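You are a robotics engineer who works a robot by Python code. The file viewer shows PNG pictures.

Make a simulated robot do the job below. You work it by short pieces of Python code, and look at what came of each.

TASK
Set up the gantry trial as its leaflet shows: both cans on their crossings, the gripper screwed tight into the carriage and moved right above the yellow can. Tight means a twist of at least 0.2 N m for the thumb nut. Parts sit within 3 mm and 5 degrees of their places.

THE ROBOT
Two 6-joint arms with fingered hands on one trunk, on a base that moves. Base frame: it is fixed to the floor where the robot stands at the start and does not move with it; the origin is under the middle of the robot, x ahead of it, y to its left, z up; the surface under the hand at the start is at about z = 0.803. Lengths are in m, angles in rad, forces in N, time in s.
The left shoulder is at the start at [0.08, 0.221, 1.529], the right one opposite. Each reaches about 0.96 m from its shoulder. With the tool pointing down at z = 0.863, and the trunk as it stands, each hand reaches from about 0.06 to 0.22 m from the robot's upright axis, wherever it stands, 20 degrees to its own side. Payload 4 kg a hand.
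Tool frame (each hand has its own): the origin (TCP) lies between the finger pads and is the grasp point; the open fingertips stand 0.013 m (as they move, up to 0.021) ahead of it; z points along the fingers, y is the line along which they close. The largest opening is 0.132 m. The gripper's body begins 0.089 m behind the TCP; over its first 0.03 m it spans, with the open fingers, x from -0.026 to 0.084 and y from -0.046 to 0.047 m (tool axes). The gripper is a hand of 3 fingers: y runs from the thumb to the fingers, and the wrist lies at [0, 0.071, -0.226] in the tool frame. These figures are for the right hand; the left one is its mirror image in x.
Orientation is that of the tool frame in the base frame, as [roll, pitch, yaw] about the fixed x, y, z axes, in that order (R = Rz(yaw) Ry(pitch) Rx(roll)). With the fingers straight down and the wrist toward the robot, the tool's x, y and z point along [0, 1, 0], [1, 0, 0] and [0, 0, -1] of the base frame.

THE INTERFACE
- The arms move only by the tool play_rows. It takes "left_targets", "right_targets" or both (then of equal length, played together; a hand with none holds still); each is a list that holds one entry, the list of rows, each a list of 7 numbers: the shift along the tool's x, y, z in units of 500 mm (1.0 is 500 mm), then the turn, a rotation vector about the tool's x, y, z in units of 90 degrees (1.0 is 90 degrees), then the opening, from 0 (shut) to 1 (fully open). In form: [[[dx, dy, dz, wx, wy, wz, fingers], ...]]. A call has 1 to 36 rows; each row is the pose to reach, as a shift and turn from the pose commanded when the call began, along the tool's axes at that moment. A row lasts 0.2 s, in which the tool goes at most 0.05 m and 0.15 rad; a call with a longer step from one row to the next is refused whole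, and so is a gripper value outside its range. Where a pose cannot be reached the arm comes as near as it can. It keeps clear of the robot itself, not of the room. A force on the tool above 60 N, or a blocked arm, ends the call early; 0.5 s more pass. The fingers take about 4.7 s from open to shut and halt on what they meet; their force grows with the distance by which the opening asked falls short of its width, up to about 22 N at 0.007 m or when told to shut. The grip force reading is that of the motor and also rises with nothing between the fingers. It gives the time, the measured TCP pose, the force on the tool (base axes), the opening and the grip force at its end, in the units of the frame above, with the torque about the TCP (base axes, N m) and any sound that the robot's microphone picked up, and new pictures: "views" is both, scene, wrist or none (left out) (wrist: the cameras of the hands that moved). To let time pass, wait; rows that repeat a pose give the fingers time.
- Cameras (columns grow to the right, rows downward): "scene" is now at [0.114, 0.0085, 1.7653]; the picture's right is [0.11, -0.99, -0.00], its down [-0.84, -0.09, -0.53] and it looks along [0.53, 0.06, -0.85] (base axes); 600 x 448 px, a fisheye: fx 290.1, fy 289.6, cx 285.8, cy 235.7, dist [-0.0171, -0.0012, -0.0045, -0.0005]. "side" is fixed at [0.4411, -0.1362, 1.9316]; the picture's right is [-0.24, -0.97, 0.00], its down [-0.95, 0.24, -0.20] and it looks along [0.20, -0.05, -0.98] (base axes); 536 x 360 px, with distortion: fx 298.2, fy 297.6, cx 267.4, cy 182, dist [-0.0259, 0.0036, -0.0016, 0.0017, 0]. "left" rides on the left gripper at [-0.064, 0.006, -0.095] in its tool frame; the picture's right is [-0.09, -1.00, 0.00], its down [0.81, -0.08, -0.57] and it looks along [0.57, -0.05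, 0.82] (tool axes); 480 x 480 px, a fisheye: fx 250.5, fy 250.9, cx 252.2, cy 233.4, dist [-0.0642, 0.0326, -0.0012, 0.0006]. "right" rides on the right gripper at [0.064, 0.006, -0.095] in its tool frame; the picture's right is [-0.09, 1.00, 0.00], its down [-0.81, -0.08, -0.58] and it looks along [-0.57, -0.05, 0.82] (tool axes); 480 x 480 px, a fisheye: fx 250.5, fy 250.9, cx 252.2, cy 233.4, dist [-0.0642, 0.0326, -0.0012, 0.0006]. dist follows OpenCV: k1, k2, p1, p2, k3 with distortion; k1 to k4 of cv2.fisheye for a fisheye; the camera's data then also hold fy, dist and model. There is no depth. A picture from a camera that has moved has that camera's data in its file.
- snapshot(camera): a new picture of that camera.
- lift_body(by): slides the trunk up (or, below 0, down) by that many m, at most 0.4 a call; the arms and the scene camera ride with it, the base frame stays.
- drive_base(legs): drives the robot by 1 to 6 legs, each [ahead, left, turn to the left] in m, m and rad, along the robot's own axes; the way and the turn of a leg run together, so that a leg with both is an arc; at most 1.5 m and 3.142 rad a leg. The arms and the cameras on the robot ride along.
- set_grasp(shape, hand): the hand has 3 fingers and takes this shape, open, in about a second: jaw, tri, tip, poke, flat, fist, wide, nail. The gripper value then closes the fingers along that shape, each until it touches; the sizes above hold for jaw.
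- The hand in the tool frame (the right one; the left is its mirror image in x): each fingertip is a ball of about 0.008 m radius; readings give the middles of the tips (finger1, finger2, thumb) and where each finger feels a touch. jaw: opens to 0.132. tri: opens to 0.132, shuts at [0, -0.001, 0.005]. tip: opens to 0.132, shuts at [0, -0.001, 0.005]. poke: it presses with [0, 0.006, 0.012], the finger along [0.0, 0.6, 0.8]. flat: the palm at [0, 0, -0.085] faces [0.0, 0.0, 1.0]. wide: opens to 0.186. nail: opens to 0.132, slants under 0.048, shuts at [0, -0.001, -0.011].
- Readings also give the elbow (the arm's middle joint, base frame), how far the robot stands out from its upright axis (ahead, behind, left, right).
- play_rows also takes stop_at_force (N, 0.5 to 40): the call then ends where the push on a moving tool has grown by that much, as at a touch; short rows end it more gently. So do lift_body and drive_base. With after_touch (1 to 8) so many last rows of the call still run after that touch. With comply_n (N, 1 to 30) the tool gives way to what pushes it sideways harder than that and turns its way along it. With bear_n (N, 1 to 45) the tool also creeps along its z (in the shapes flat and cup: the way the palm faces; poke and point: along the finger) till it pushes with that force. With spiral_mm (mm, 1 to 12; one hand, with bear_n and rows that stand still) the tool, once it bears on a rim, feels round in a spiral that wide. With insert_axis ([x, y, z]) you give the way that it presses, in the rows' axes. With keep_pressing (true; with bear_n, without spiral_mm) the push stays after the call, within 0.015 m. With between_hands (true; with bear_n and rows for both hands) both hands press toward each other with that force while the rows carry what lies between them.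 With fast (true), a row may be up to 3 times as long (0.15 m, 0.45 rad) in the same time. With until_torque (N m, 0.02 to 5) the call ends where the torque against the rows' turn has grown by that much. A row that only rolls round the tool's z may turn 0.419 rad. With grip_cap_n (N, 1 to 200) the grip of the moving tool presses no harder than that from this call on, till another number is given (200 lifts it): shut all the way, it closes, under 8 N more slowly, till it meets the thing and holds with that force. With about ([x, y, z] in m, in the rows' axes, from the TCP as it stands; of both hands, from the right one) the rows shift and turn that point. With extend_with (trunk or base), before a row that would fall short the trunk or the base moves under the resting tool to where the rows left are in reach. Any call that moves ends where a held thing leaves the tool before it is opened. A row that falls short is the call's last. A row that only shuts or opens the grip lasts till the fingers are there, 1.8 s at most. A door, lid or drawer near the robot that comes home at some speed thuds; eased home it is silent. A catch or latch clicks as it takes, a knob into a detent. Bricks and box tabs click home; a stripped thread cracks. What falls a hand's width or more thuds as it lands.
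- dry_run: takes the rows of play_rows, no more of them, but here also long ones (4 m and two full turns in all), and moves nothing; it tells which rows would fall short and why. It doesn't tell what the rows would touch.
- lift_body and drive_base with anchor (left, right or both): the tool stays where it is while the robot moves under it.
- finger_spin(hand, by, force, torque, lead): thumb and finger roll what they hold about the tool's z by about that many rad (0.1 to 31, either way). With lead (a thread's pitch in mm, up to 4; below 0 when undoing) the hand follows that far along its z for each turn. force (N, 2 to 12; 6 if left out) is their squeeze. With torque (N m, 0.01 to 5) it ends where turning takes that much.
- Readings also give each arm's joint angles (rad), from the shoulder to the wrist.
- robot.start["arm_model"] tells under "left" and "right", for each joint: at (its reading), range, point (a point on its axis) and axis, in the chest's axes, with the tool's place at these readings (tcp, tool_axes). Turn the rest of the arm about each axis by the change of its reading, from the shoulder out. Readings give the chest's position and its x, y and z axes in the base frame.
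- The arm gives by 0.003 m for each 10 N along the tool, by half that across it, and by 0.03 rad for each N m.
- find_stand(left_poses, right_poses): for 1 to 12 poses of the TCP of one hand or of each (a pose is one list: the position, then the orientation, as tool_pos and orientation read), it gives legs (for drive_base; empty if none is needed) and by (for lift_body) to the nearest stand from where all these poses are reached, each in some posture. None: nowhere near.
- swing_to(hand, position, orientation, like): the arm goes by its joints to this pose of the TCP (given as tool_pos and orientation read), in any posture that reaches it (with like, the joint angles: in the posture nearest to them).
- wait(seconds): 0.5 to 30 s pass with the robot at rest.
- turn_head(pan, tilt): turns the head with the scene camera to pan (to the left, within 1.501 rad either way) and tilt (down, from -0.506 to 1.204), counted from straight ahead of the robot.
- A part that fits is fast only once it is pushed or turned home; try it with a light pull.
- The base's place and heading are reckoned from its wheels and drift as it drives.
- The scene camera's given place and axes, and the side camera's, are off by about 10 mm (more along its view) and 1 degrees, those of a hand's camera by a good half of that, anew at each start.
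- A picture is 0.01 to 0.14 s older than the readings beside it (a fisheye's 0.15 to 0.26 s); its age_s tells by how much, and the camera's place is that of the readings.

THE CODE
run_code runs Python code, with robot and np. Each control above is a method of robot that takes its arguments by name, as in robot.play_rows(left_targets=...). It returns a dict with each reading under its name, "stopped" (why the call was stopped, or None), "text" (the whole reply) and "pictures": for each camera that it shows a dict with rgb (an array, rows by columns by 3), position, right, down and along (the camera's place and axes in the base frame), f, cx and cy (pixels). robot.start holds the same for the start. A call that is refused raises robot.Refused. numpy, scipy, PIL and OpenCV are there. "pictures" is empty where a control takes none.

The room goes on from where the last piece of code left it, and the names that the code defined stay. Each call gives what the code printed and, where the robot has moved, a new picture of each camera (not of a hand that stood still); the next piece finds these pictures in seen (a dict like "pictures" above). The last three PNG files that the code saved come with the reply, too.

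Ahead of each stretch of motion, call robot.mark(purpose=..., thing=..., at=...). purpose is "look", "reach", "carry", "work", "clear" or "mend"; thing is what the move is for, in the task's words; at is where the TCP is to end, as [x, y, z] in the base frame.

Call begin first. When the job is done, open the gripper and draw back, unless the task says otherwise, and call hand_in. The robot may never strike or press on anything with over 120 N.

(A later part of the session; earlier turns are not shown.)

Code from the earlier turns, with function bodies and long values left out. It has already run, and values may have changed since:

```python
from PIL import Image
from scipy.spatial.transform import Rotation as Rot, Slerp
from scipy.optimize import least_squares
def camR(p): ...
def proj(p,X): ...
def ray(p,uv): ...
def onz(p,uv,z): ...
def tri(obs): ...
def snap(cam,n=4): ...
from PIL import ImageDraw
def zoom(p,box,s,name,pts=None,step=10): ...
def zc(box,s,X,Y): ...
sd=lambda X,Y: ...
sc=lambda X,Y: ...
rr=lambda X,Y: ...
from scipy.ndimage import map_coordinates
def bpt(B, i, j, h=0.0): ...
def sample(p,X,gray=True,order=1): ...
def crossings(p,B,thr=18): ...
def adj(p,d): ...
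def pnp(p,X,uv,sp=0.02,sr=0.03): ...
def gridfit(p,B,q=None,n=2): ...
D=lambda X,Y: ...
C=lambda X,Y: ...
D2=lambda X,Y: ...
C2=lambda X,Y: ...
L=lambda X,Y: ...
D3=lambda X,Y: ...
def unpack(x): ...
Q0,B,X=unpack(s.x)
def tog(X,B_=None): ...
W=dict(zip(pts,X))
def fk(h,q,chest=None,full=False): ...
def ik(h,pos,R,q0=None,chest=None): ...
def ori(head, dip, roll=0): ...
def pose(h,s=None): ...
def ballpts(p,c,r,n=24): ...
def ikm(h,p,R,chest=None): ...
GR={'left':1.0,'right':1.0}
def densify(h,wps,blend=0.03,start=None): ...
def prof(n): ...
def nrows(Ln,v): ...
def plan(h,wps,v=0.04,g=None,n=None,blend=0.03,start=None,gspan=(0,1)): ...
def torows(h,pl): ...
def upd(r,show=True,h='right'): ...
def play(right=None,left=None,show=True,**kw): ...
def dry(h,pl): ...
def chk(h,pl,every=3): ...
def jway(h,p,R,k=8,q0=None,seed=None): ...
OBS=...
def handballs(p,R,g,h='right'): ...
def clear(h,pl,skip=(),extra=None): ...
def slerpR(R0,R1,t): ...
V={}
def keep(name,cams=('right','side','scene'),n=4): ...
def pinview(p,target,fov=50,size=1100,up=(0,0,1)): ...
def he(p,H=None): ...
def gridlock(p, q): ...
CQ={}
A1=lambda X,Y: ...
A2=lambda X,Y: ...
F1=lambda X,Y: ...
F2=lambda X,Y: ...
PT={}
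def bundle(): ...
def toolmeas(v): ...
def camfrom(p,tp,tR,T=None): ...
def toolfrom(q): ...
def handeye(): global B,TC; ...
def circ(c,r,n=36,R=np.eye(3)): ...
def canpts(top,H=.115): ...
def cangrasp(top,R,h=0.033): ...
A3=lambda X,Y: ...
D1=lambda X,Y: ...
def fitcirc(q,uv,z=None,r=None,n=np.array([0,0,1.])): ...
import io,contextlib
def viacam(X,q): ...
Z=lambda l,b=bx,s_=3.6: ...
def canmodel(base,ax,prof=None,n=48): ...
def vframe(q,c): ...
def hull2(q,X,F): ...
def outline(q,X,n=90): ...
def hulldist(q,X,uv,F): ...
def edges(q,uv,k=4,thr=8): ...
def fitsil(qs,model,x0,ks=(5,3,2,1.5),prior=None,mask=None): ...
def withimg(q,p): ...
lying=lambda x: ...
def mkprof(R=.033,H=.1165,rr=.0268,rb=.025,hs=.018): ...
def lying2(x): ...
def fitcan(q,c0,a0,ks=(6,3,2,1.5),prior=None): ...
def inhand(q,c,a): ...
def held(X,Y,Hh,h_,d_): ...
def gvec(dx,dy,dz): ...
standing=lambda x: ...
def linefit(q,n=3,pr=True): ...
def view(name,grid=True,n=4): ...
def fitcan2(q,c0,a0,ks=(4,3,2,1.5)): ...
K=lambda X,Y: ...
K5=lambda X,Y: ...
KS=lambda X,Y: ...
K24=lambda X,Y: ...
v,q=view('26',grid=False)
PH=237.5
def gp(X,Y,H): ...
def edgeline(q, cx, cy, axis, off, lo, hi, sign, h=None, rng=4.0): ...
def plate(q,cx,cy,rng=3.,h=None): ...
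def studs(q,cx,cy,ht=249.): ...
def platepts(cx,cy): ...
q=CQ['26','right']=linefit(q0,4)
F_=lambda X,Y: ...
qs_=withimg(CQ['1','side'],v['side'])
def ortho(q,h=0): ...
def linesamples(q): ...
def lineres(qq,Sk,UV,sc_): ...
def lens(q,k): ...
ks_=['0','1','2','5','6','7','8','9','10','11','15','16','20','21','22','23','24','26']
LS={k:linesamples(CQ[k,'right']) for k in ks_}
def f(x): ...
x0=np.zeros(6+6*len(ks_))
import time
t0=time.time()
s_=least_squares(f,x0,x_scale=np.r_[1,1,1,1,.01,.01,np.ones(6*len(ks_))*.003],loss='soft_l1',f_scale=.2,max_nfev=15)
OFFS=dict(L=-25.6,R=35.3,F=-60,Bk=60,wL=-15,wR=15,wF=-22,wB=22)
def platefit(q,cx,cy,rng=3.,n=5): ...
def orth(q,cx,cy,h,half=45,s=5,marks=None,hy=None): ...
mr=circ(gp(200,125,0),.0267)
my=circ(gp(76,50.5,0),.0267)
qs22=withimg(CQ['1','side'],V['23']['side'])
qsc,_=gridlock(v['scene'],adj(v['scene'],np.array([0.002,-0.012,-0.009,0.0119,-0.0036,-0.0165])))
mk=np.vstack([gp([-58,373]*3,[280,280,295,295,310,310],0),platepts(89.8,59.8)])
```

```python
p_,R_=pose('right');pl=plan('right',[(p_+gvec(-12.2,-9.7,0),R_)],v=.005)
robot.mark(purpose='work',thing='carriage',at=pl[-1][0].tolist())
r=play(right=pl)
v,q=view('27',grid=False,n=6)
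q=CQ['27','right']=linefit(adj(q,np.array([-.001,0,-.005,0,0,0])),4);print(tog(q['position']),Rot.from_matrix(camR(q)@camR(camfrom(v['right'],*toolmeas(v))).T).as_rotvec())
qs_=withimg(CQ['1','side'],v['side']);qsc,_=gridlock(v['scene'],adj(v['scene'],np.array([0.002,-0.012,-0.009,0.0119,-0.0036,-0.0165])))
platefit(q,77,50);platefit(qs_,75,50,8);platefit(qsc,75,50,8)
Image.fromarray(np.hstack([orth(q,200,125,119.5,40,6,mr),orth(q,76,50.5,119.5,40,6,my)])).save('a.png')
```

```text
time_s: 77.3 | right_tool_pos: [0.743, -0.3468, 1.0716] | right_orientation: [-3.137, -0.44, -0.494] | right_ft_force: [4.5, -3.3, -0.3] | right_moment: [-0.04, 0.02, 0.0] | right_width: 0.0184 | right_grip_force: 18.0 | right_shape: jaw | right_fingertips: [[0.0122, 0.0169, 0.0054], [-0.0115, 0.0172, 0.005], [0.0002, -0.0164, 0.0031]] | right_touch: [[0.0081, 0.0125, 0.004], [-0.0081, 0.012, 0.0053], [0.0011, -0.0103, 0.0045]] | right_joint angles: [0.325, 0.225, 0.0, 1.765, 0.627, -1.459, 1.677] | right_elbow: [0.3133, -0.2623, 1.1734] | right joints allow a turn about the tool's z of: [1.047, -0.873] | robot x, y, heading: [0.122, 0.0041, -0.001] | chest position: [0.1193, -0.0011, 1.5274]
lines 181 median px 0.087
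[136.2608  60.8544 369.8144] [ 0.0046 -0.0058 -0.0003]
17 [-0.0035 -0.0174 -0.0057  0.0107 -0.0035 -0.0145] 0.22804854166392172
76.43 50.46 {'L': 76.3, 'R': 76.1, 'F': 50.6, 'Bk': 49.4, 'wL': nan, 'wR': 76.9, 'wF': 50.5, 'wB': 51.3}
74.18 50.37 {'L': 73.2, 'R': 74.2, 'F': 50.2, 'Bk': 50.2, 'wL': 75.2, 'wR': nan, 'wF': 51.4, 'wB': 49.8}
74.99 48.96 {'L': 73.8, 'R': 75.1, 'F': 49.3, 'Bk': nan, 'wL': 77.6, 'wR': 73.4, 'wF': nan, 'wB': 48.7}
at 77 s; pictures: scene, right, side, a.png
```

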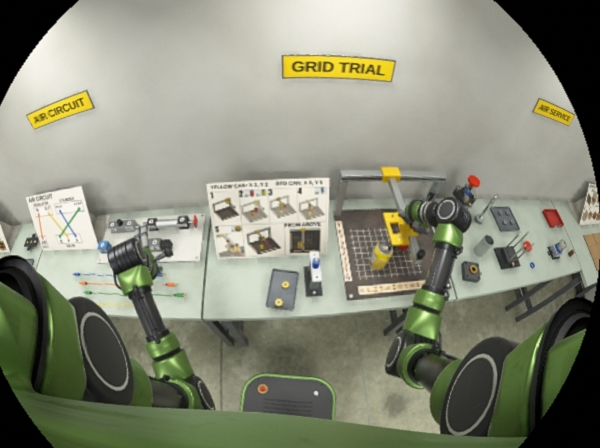

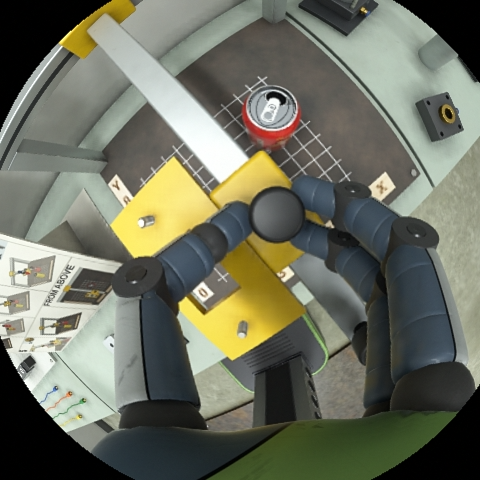

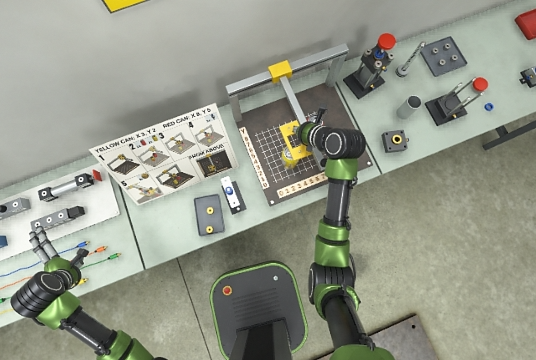

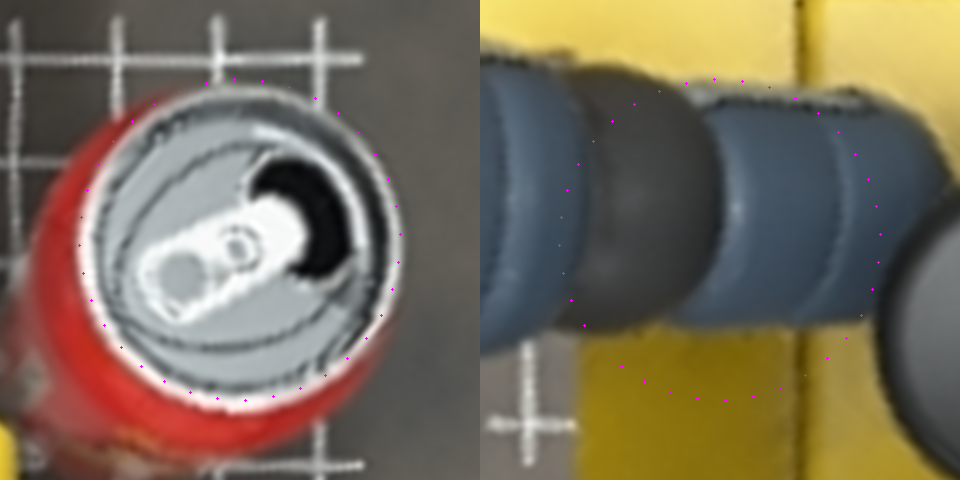

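```python
OBS.update(arm=((119,-65,205),(142,285,230)),knobX=((119,-63,220),(146,-37,256)),carr=((50,-10,215),(152,110,250)),knobY=((120,37,235),(146,63,266)))
p_,R_=pose('right');pr_=p_+gvec(.7,.7,0);Rq=ori(-50,90)
wA=gp(-30,20,300)
GR['right']=.3
pl=[(pr_,R_,.06),(pr_,R_,.3)]+plan('right',[(pr_-R_[:,2]*.02+[0,0,.025],R_),(wA,ori(-38,74))],v=.035,g=.33,blend=.03,start=(pr_,R_))
clear('right',pl[3:])
robot.mark(purpose='clear',thing='carriage',at=wA.tolist())
r=play(right=pl)
v,q=view('28',n=6);platefit(q,75.5,50);platefit(withimg(CQ['1','side'],v['side']),75,50,8)
zoom(q,(0,0,480,480),2.3,'a.png',proj(q,np.vstack([platepts(75.5,50.3),studs(q,75.5,50.3)])),step=20)
Image.fromarray(np.hstack([orth(q,200,125,119.5,40,6,mr),orth(q,76,50.5,119.5,40,6,my)])).save('b.png')
for X,Y,H in ((-172,2,142),(-172,2,300),(75,50,390),(75,50,270)): clear('right',[(gp(X,Y,H),Rq,.3)],skip=('gtop',))
```

```text
right 8 rows; ik 0.0 [-0.02  0.17  0.    2.    0.37 -1.52  2.26] [('knobY', (7, 0, 4)), ('carr', (18, 0, 4)), ('arm', (38, 0, 4)), ('knobX', (55, 0, 5)), ('yel', (151, 0, 4))]
time_s: 81.7 | right_tool_pos: [0.6894, -0.1948, 1.1106] | right_orientation: [-3.141, -0.275, -0.658] | right_ft_force: [1.2, 0.0, 0.5] | right_moment: [0.03, 0.0, 0.01] | right_width: 0.0441 | right_grip_force: 0.1 | right_shape: jaw | right_fingertips: [[0.012, 0.0301, 0.0042], [-0.0121, 0.0291, 0.0051], [-0.0004, -0.0312, 0.004]] | right_joint angles: [-0.016, 0.161, 0.0, 2.018, 0.384, -1.529, 2.258] | right_elbow: [0.2941, -0.2186, 1.1646] | right joints allow a turn about the tool's z of: [0.698, -0.698] | robot x, y, heading: [0.122, 0.0041, -0.001] | chest position: [0.1182, -0.0007, 1.5295]
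40 [-0.0036 -0.003  -0.0054  0.0004 -0.0037 -0.0003] 0.10114211722079722
lines 432 median px 0.079
73.72 48.82 {'L': nan, 'R': 73.6, 'F': 49.6, 'Bk': 48.3, 'wL': 73.8, 'wR': nan, 'wF': 49.1, 'wB': 48.3}
73.78 50.07 {'L': 73.1, 'R': 73.9, 'F': 50.4, 'Bk': 50.0, 'wL': 74.9, 'wR': 73.3, 'wF': nan, 'wB': 49.8}
right 1 rows; ik 0.0 [-0.29  0.11  0.    1.62  0.29 -1.09  2.68] [('stand', (10, 0, 0)), ('leaf1', (116, 0, 8)), ('leaf2', (116, 0, 8)), ('leaf3', (124, 0, 9)), ('table', (128, 0, 0))]
right 1 rows; ik 0.0 [-0.29  0.22  0.    1.95  0.26 -1.52  2.81] [('stand', (168, 0, 0)), ('carr', (193, 0, 0)), ('leaf5', (194, 0, 8)), ('leaf6', (197, 0, 8)), ('leaf4', (199, 0, 8))]
right 1 rows; ik 0.0 [ 0.24  0.53  0.    1.77  0.56 -1.8   2.48] [('knobY', (112, 0, 0)), ('carr', (126, 0, 0)), ('knobX', (137, 0, 4)), ('arm', (147, 0, 0)), ('beam', (239, 0, 8))]
right 1 rows; ik 0.0 [ 0.24  0.38  0.    1.62  0.54 -1.55  2.32] [('carr', (6, 0, 0)), ('knobY', (11, 0, 0)), ('arm', (31, 0, 0)), ('knobX', (60, 0, 5)), ('yel', (136, 0, 0))]
at 82 s; pictures: scene, right, side, a.png, b.png
```

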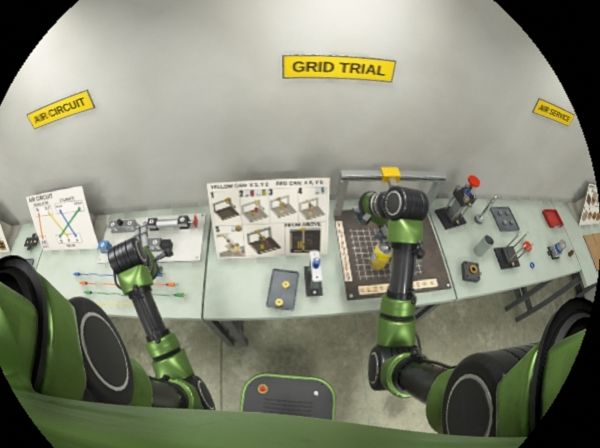

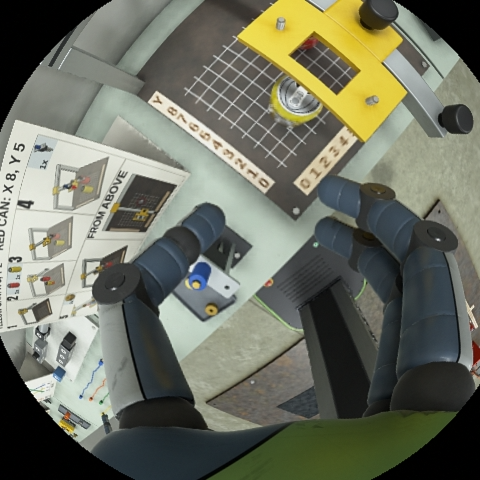

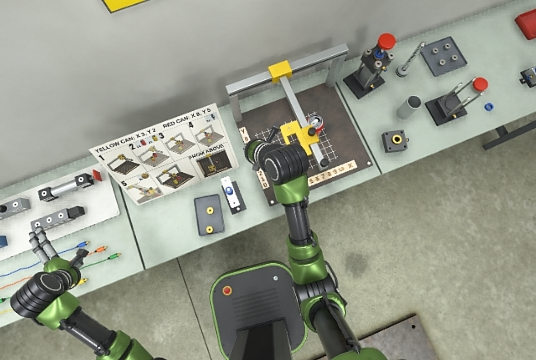

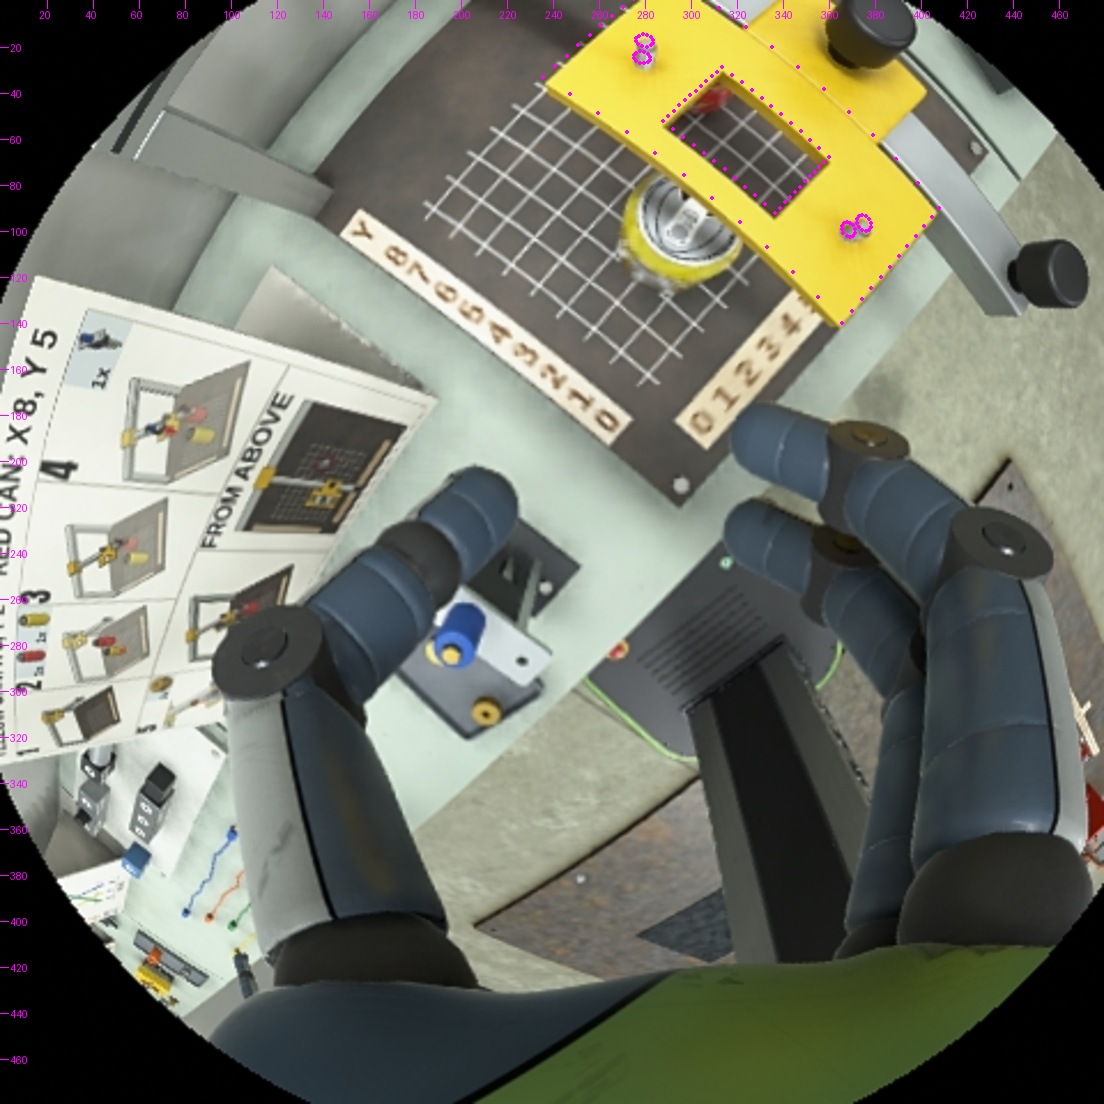

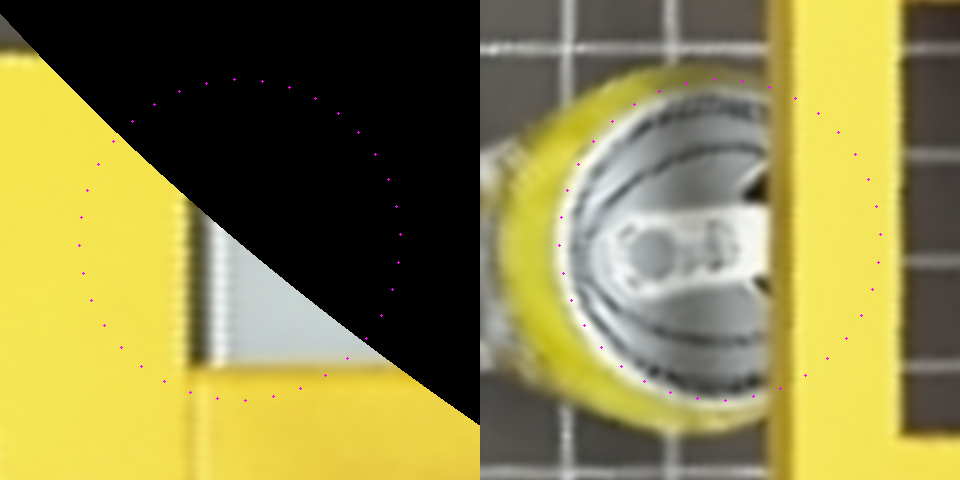

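```python
PH=236.7
PT['gtop'].append((('28','right'),F_(451,654)))
pgp=viacam(gp(-172,1.5,138),q)-Rq@np.array([0,.002,.0047]);pre=pgp+[0,0,.05];print(pgp)
pl=plan('right',[(pre+gvec(25,3,35),ori(-47,86)),(pre,Rq)],v=.035,g=.33,blend=.05);clear('right',pl)
t_=robot.dry_run(right_targets=[torows('right',pl)])['text'];assert 'every row' in t_,t_
robot.mark(purpose='reach',thing='gripper',at=pgp.tolist())
r=play(right=pl)
v,q=view('29',grid=False)
zoom(q,(130,40,400,310),4,'a.png',proj(q,np.array([W[k] for k in ('gtop','holeN','holeF','sbolt','sFR','sBR','sFL','nutN','nutF','leafBR','lp1','lp2')])),step=20)
Image.fromarray(pinview(CQ['10','right'],gp(-172,0,80),34,800)).save('b.png')
```

```text
[ 0.6569 -0.0528  0.9591]
right 8 rows; ik 0.0 [-0.29  0.14  0.    1.74  0.27 -1.24  2.73] [('gtop', (25, 7, 0)), ('carr', (64, 0, 0)), ('stand', (66, 7, 0)), ('knobY', (126, 0, 0)), ('knobX', (131, 0, 0))]
time_s: 83.9 | right_tool_pos: [0.6571, -0.0536, 1.0074] | right_orientation: [3.14, 0.001, -0.874] | right_ft_force: [-0.5, 0.7, 0.4] | right_moment: [-0.01, 0.02, 0.0] | right_width: 0.0441 | right_grip_force: 0.1 | right_shape: jaw | right_fingertips: [[0.012, 0.0301, 0.0042], [-0.0121, 0.0291, 0.0051], [-0.0004, -0.0312, 0.004]] | right_joint angles: [-0.293, 0.131, 0.0, 1.761, 0.271, -1.246, 2.735] | right_elbow: [0.2787, -0.1961, 1.165] | right joints allow a turn about the tool's z of: [0.175, -1.396] | robot x, y, heading: [0.122, 0.0041, -0.001] | chest position: [0.1181, -0.0004, 1.5295]
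at 84 s; pictures: scene, right, side, a.png, b.png
```

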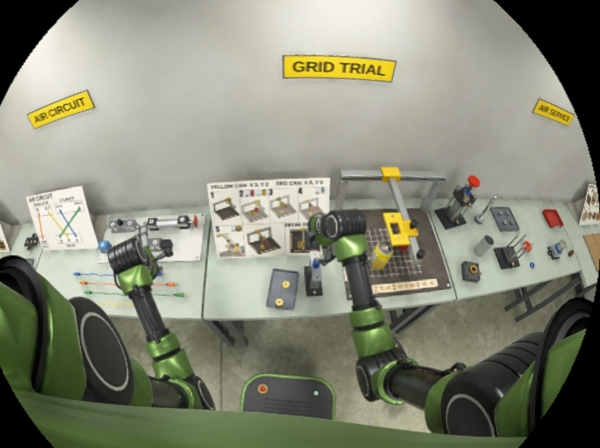

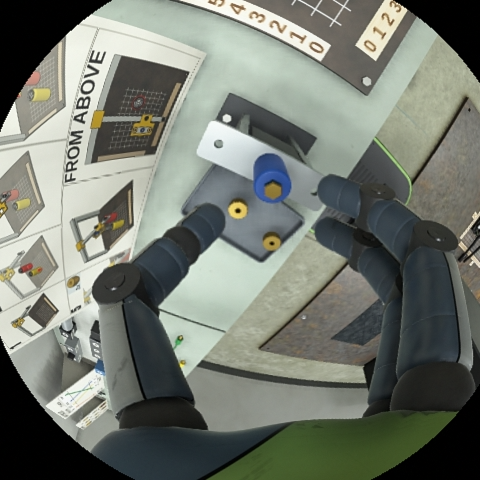

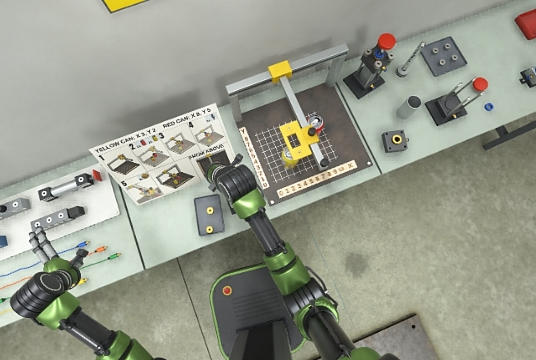

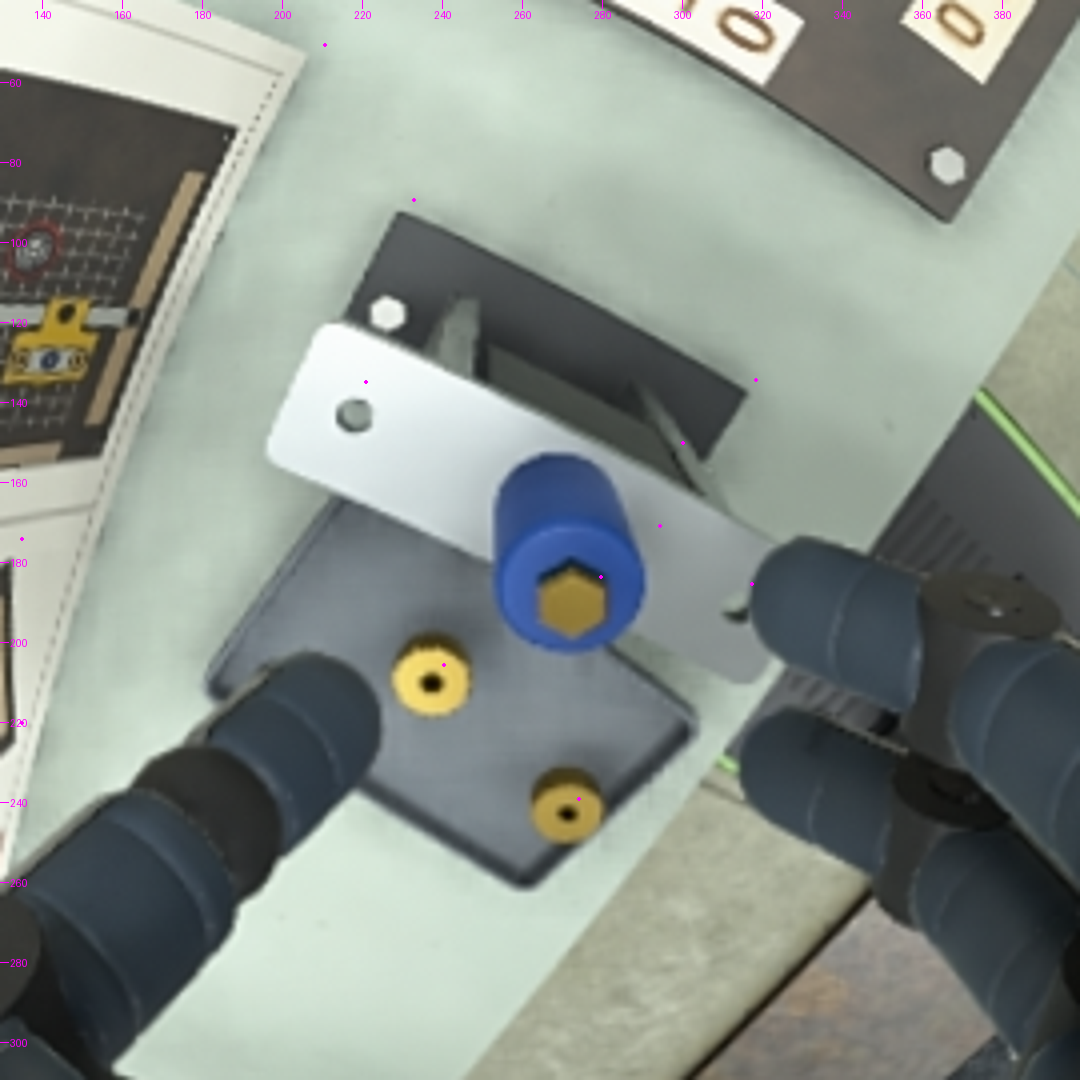

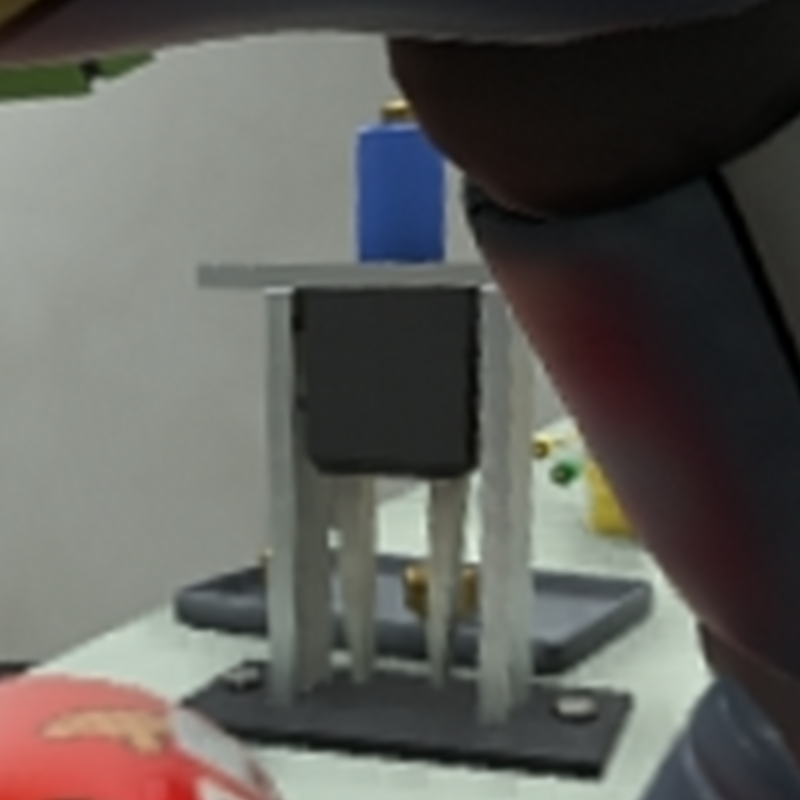

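```python
K29=lambda X,Y:(('29','right'),zc((130,40,400,310),4,X,Y))
for n,a in dict(gtop=(572,604),holeF=(353.5,415.5),sBR=(398,213),sFR=(749,392),nutF=(432,682),nutN=(567,813),boltL=(947,164),cornerFL=(947,222),leafBR=(306,55)).items(): PT[n].append(K29(*a))
PT['holeN'].append((('28','right'),F_(522,661)));PT['nutN'].append((('28','right'),F_(486,714)));PT['boltL'].append((('28','right'),F_(681.5,485)))
CQ['29','right']=q
def bundle2(show):
    global CQ
    full=CQ;used={k for o in PT.values() for k,_ in o};CQ={k:v_ for k,v_ in full.items() if k in used}
    with contextlib.redirect_stdout(io.StringIO()) as o_: bundle()
    full.update(CQ);CQ=full;print('\n'.join(l for l in o_.getvalue().split('\n') if l.startswith(show)))
bundle2(('gtop','hole','nut','s','bolt'))
q=CQ['29','right'];tp,tR=toolfrom(q);print(tog(tp),tog(pose('right')[0]))
print('plate corners',[tog(onz(q,K29(*a)[1],B[2]+.113)[0]).round(1) for a in ((322,315),(259,459),(748,692),(600,438),(400,522))])
print('blue top',[ (tog(c_),r_) for c_,r_,e in [fitcirc(q,np.array([K29(*a)[1] for a in ((495,590),(646,585),(570,652),(517,633),(625,631))]),z=B[2]+.150)]])
# side elevation at the gripper's middle plane
q10=CQ['10','right'];ys=np.arange(-60,60,.2);hs=np.arange(170,-10,-.2);YY,HH=np.meshgrid(ys,hs)
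im=Image.fromarray(sample(q10,gp(-172+0*YY,YY,HH),gray=False,order=3));d=ImageDraw.Draw(im)
for h_ in range(0,170,10): d.text((0,(170-h_)*5-5),'%d --'%h_,fill=(255,0,255))
for y_ in range(-50,60,10): d.text(((y_+60)*5,885),'|%d'%y_,fill=(255,0,255))
im.save('a.png');print(tog(q10['position']))
```

```text
sliderBL [259.7 318.  243.1] [0.1 0.1]
sliderBR [324.8 310.8 250.9] [0.2 0.3]
boltR [358.9 -70.9   2.6] [0.3 0.1]
boltL [-44.2 -70.6   3.5] [0.1 0.3 0.1 0.1 0.  0.2]
nutF [-270.3  -15.6   12.9] [0.2 0.1 0.  0.1 0. ]
nutN [-296.   -80.3   12.6] [0.  0.1 0.2 0.3 0.1 0.2 0.1]
sbolt [-171.9  -47.1    2.2] [0.4 0.2 0.1 0.  0.1]
sFR [-142.8  -58.4   -3.8] [0.4 0.3 0.2 0.3 0.1 0.4]
sBR [-143.1   58.5   -3.1] [0.2 0.3 0.1 0.2]
sFL [-200.9  -57.8   -5.6] [0.3 0.3 0.1 0.1]
holeN [-172.  -41.  116.] [0.2 0.2 0.2 0.1 0.1]
holeF [-171.8   42.   115.4] [0.5 0.3 0.1 0.2]
gtop [-171.8    0.6  156. ] [0.4 0.3 0.4 0.2 0.2 0.1]
studN [237.6 153.5 251.9] [0. 0.]
studF [236.4 233.  254.2] [0. 0.]
[-170.7427    4.43    192.7252] [-174.7221    7.082   196.507 ]
plate corners [array([-157.3,   55.2,  113. ]), array([-187.6,   54.7,  113. ]), array([-187.9,  -55. ,  113. ]), array([-155.9,    0. ,  113. ]), array([-187.8,   25.2,  113. ])]
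blue top [(array([-171.4335,    0.5629,  150.    ]), np.float64(0.011693625654160615))]
[160.6946 103.0587 105.8179]
at 84 s; pictures: a.png
```

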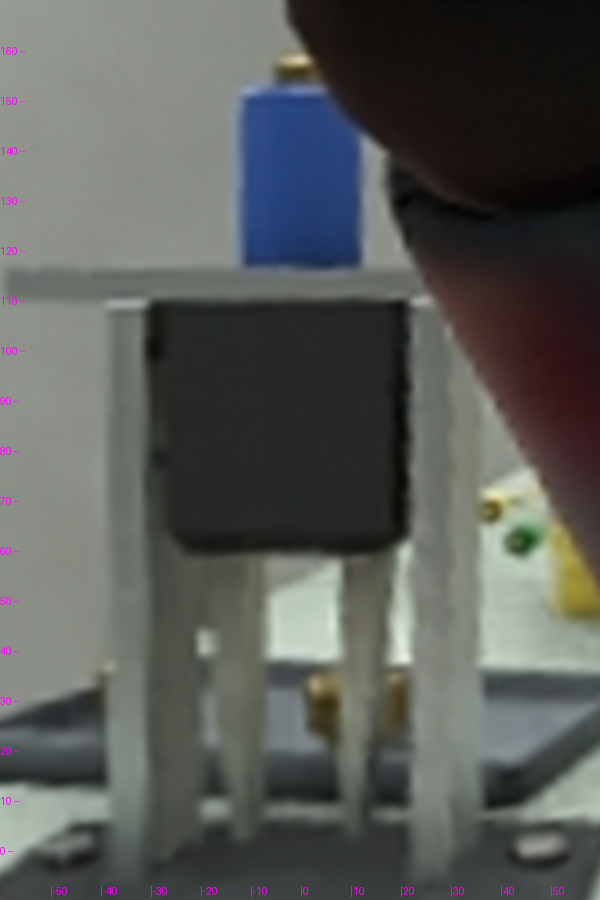

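```python
pgp=viacam(gp(-171.7,0.5,138),q)-pose('right')[1]@np.array([0,.0021,.0047]);p_,R_=pose('right');print(pgp-p_)
pl=plan('right',[(pgp+[0,0,.025],R_),(pgp,R_)],v=.016,g=.25,blend=.02)
r=play(right=pl)
v,q=view('30',grid=False)
zoom(q,(130,60,400,330),4,'a.png',step=20)
```

```text
[-0.0024  0.0019 -0.05  ]
time_s: 85.8 | right_tool_pos: [0.6535, -0.0505, 0.9589] | right_orientation: [3.14, 0.001, -0.874] | right_ft_force: [0.2, 0.1, 0.3] | right_moment: [0.04, 0.01, -0.04] | right_width: 0.0324 | right_grip_force: 0.0 | right_shape: jaw | right_fingertips: [[0.0122, 0.0249, 0.0059], [-0.0119, 0.0253, 0.0053], [-0.0002, -0.0266, 0.0045]] | right_joint angles: [-0.3, 0.106, 0.0, 1.649, 0.281, -1.115, 2.702] | right_elbow: [0.2682, -0.1983, 1.1601] | right joints allow a turn about the tool's z of: [0.175, -1.571] | robot x, y, heading: [0.122, 0.0041, -0.001] | chest position: [0.1181, -0.0003, 1.5295]
at 86 s; pictures: scene, right, side, a.png
```

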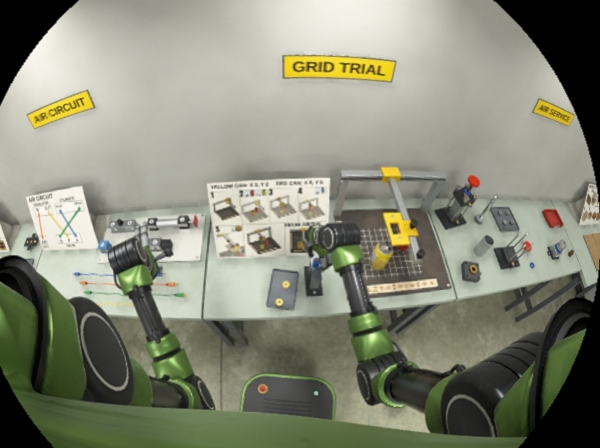

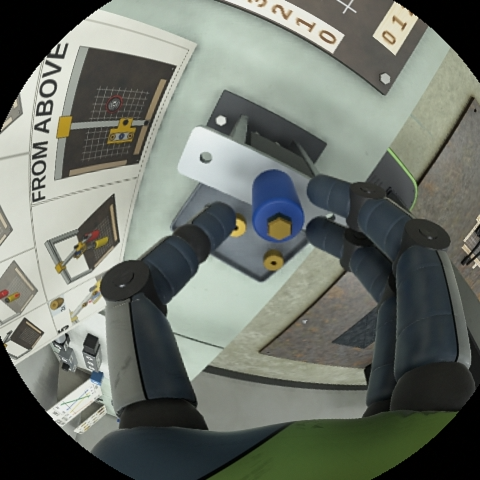

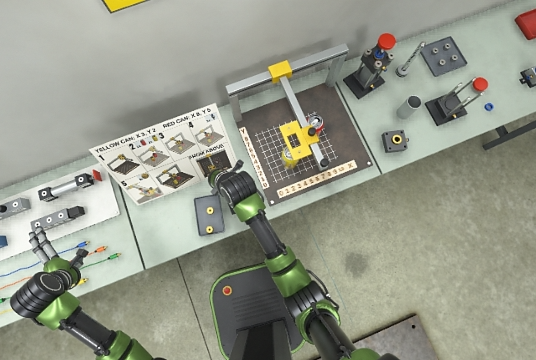

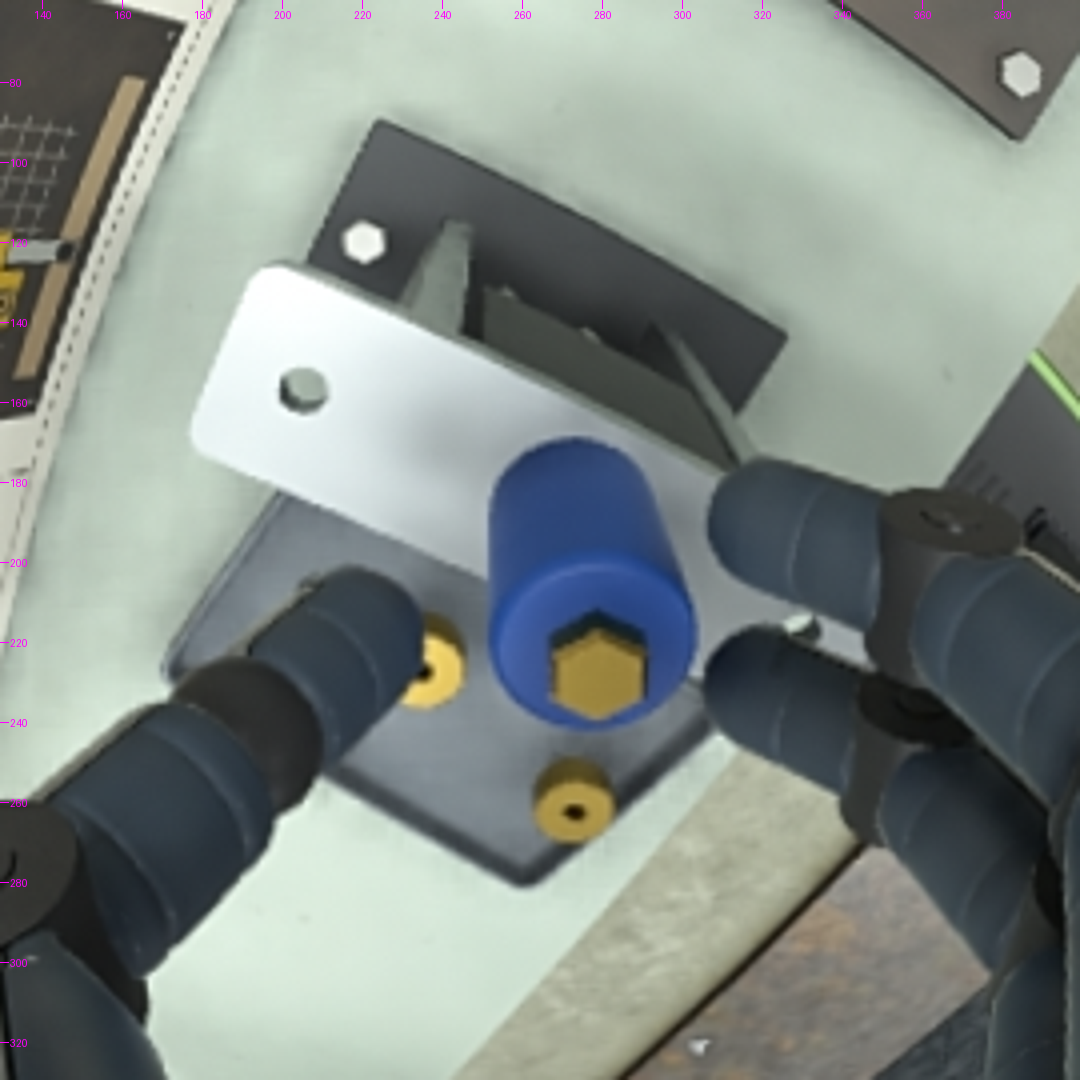

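```python
K30=lambda X,Y:(('30','right'),zc((130,60,400,330),4,X,Y))
for n,a in dict(gtop=(598.5,674),holeF=(303.5,390),sBR=(378,120),sFR=(789,337),nutF=(421,671),nutN=(575,812),boltL=(1021,73),cornerFL=(1019,142)).items(): PT[n].append(K30(*a))
PT['sbolt2']=[K30(364,242),K29(387,313)]
CQ['30','right']=q;bundle2(('gtop','hole','nut'))
q=CQ['30','right'];tp,tR=toolfrom(q);e=tR.T@(W['gtop']-[0,0,.018]-tp);print(tog(tp),e*1000)
p_,R_=pose('right');d=np.array([e[0],e[1]-.0021,0]);pgp=p_+(R_@d if np.linalg.norm(d)>.001 else 0)
r=play(right=([(pgp,R_,.25)] if np.linalg.norm(d)>.001 else [])+[(pgp,R_,.04)],grip_cap_n=10)
v,q=view('31',grid=False)
zoom(q,(130,60,400,330),4,'a.png',step=20)
```

```text
nutF [-270.3  -15.8   13.5] [0.2 0.1 0.1 0.  0.2 0.3]
nutN [-296.1  -80.4   13.2] [0.1 0.1 0.2 0.3 0.1 0.3 0.1 0.4]
holeN [-172.1  -40.9  116. ] [0.2 0.1 0.2 0.1 0.1]
holeF [-172.1   42.   116. ] [0.5 0.3 0.1 1.1 0.5]
gtop [-172.     0.6  156.4] [0.3 0.3 0.3 0.2 0.4 0.9 1.3]
[-175.1404    1.8642  145.8654] [1.9701 2.7229 7.4555]
time_s: 86.8 | right_tool_pos: [0.6548, -0.0526, 0.9589] | right_orientation: [3.138, 0.001, -0.874] | right_ft_force: [-0.2, 0.2, -0.1] | right_moment: [0.0, 0.02, -0.02] | right_width: 0.0191 | right_grip_force: 7.0 | right_shape: jaw | right_fingertips: [[0.0123, 0.0149, 0.0049], [-0.0119, 0.0165, 0.0051], [-0.0007, -0.017, 0.0025]] | right_touch: [[0.0062, 0.0105, 0.0049], [-0.0088, 0.0117, 0.0045], [-0.0012, -0.0096, 0.0028]] | right_joint angles: [-0.295, 0.106, 0.0, 1.646, 0.284, -1.114, 2.697] | right_elbow: [0.2682, -0.1983, 1.1601] | right joints allow a turn about the tool's z of: [0.175, -1.571] | robot x, y, heading: [0.122, 0.0041, -0.001] | chest position: [0.1184, -0.0003, 1.5295]
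at 87 s; pictures: scene, right, side, a.png
```

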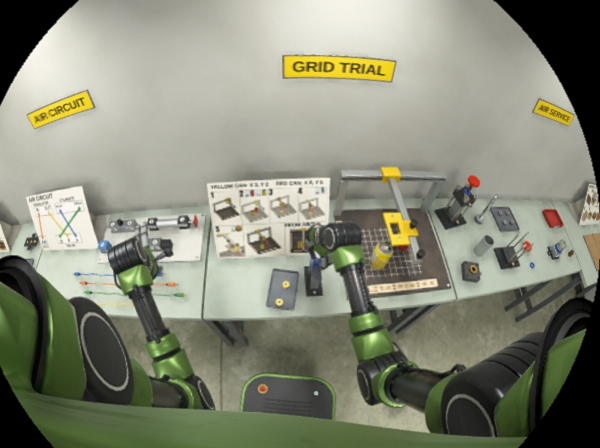

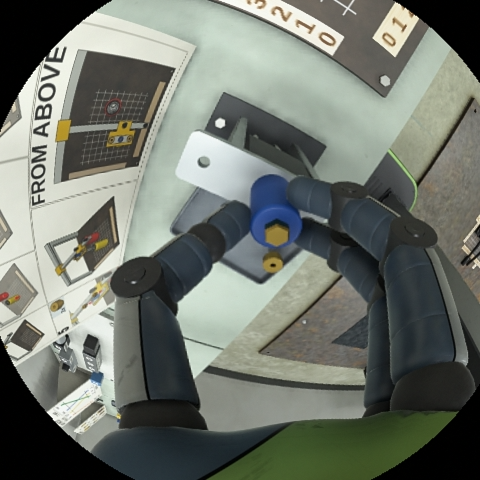

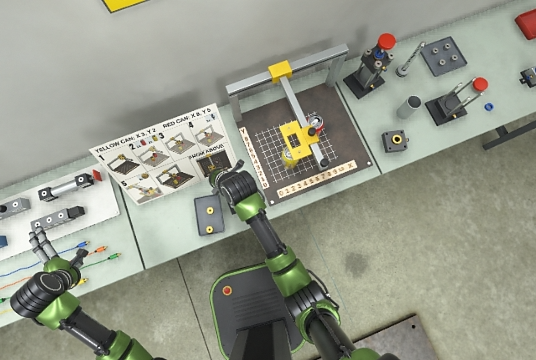

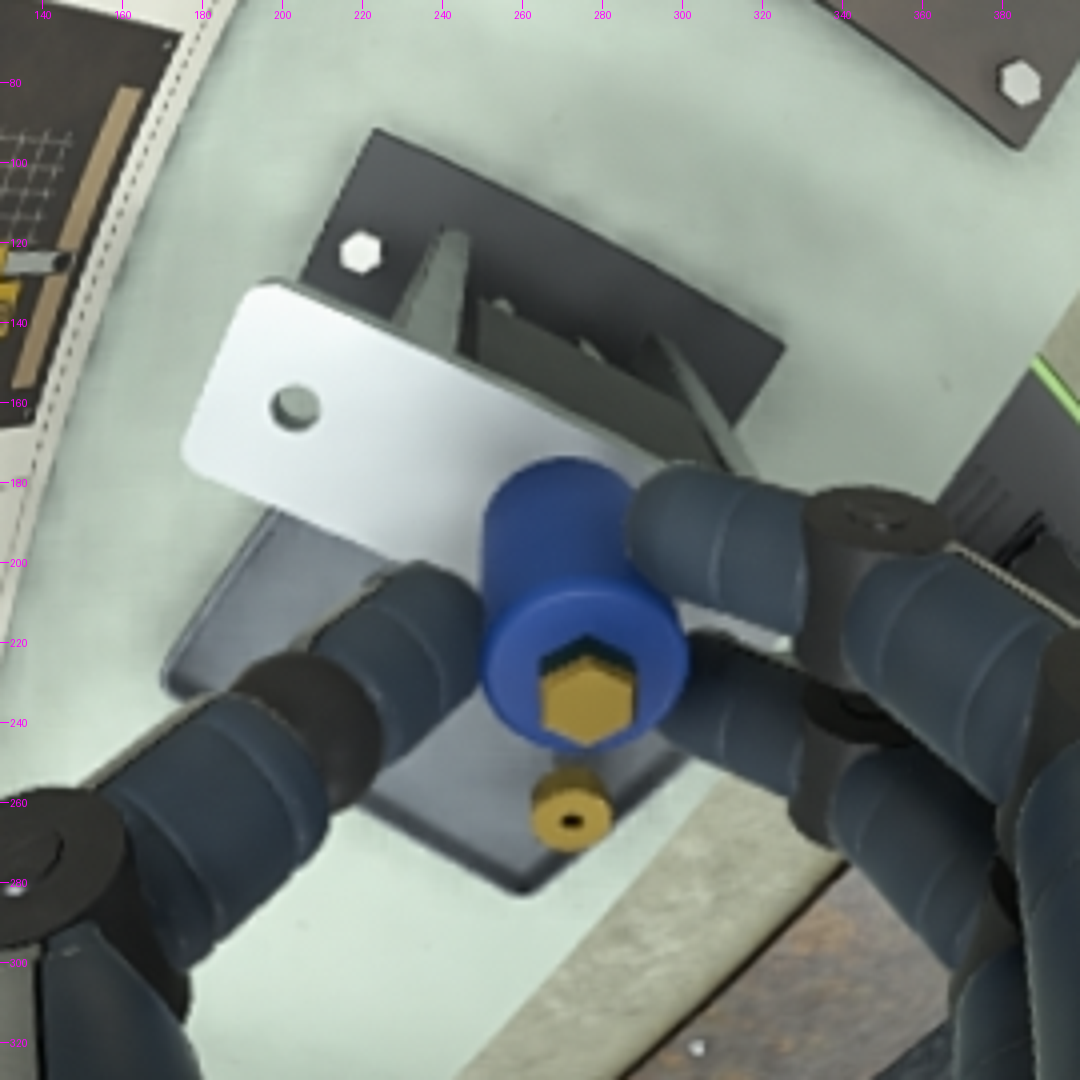

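```python
p_,R_=pose('right')
robot.mark(purpose='carry',thing='gripper',at=gp(75,50,272).tolist())
r=play(right=plan('right',[(p_+[0,0,.035],R_)],v=.01))
v,q=view('32',grid=False)
zoom(q,(160,100,340,260),6,'a.png',step=10)
```

```text
time_s: 88.4 | right_tool_pos: [0.6551, -0.0532, 0.995] | right_orientation: [3.14, 0.001, -0.874] | right_ft_force: [-0.4, -0.4, -1.4] | right_moment: [0.0, -0.01, 0.0] | right_width: 0.0164 | right_grip_force: 10.2 | right_shape: jaw | right_fingertips: [[0.0123, 0.0146, 0.0054], [-0.0119, 0.0165, 0.0051], [-0.0001, -0.0163, 0.0048]] | right_touch: [[0.0069, 0.01, 0.005], [-0.0081, 0.0128, 0.0042], [-0.0005, -0.0101, 0.0038]] | right_joint angles: [-0.295, 0.12, 0.0, 1.735, 0.274, -1.211, 2.726] | right_elbow: [0.2755, -0.1972, 1.1615] | right joints allow a turn about the tool's z of: [0.175, -1.396] | robot x, y, heading: [0.122, 0.0041, -0.001] | chest position: [0.1184, -0.0004, 1.5295]
at 88 s; pictures: scene, right, side, a.png
```

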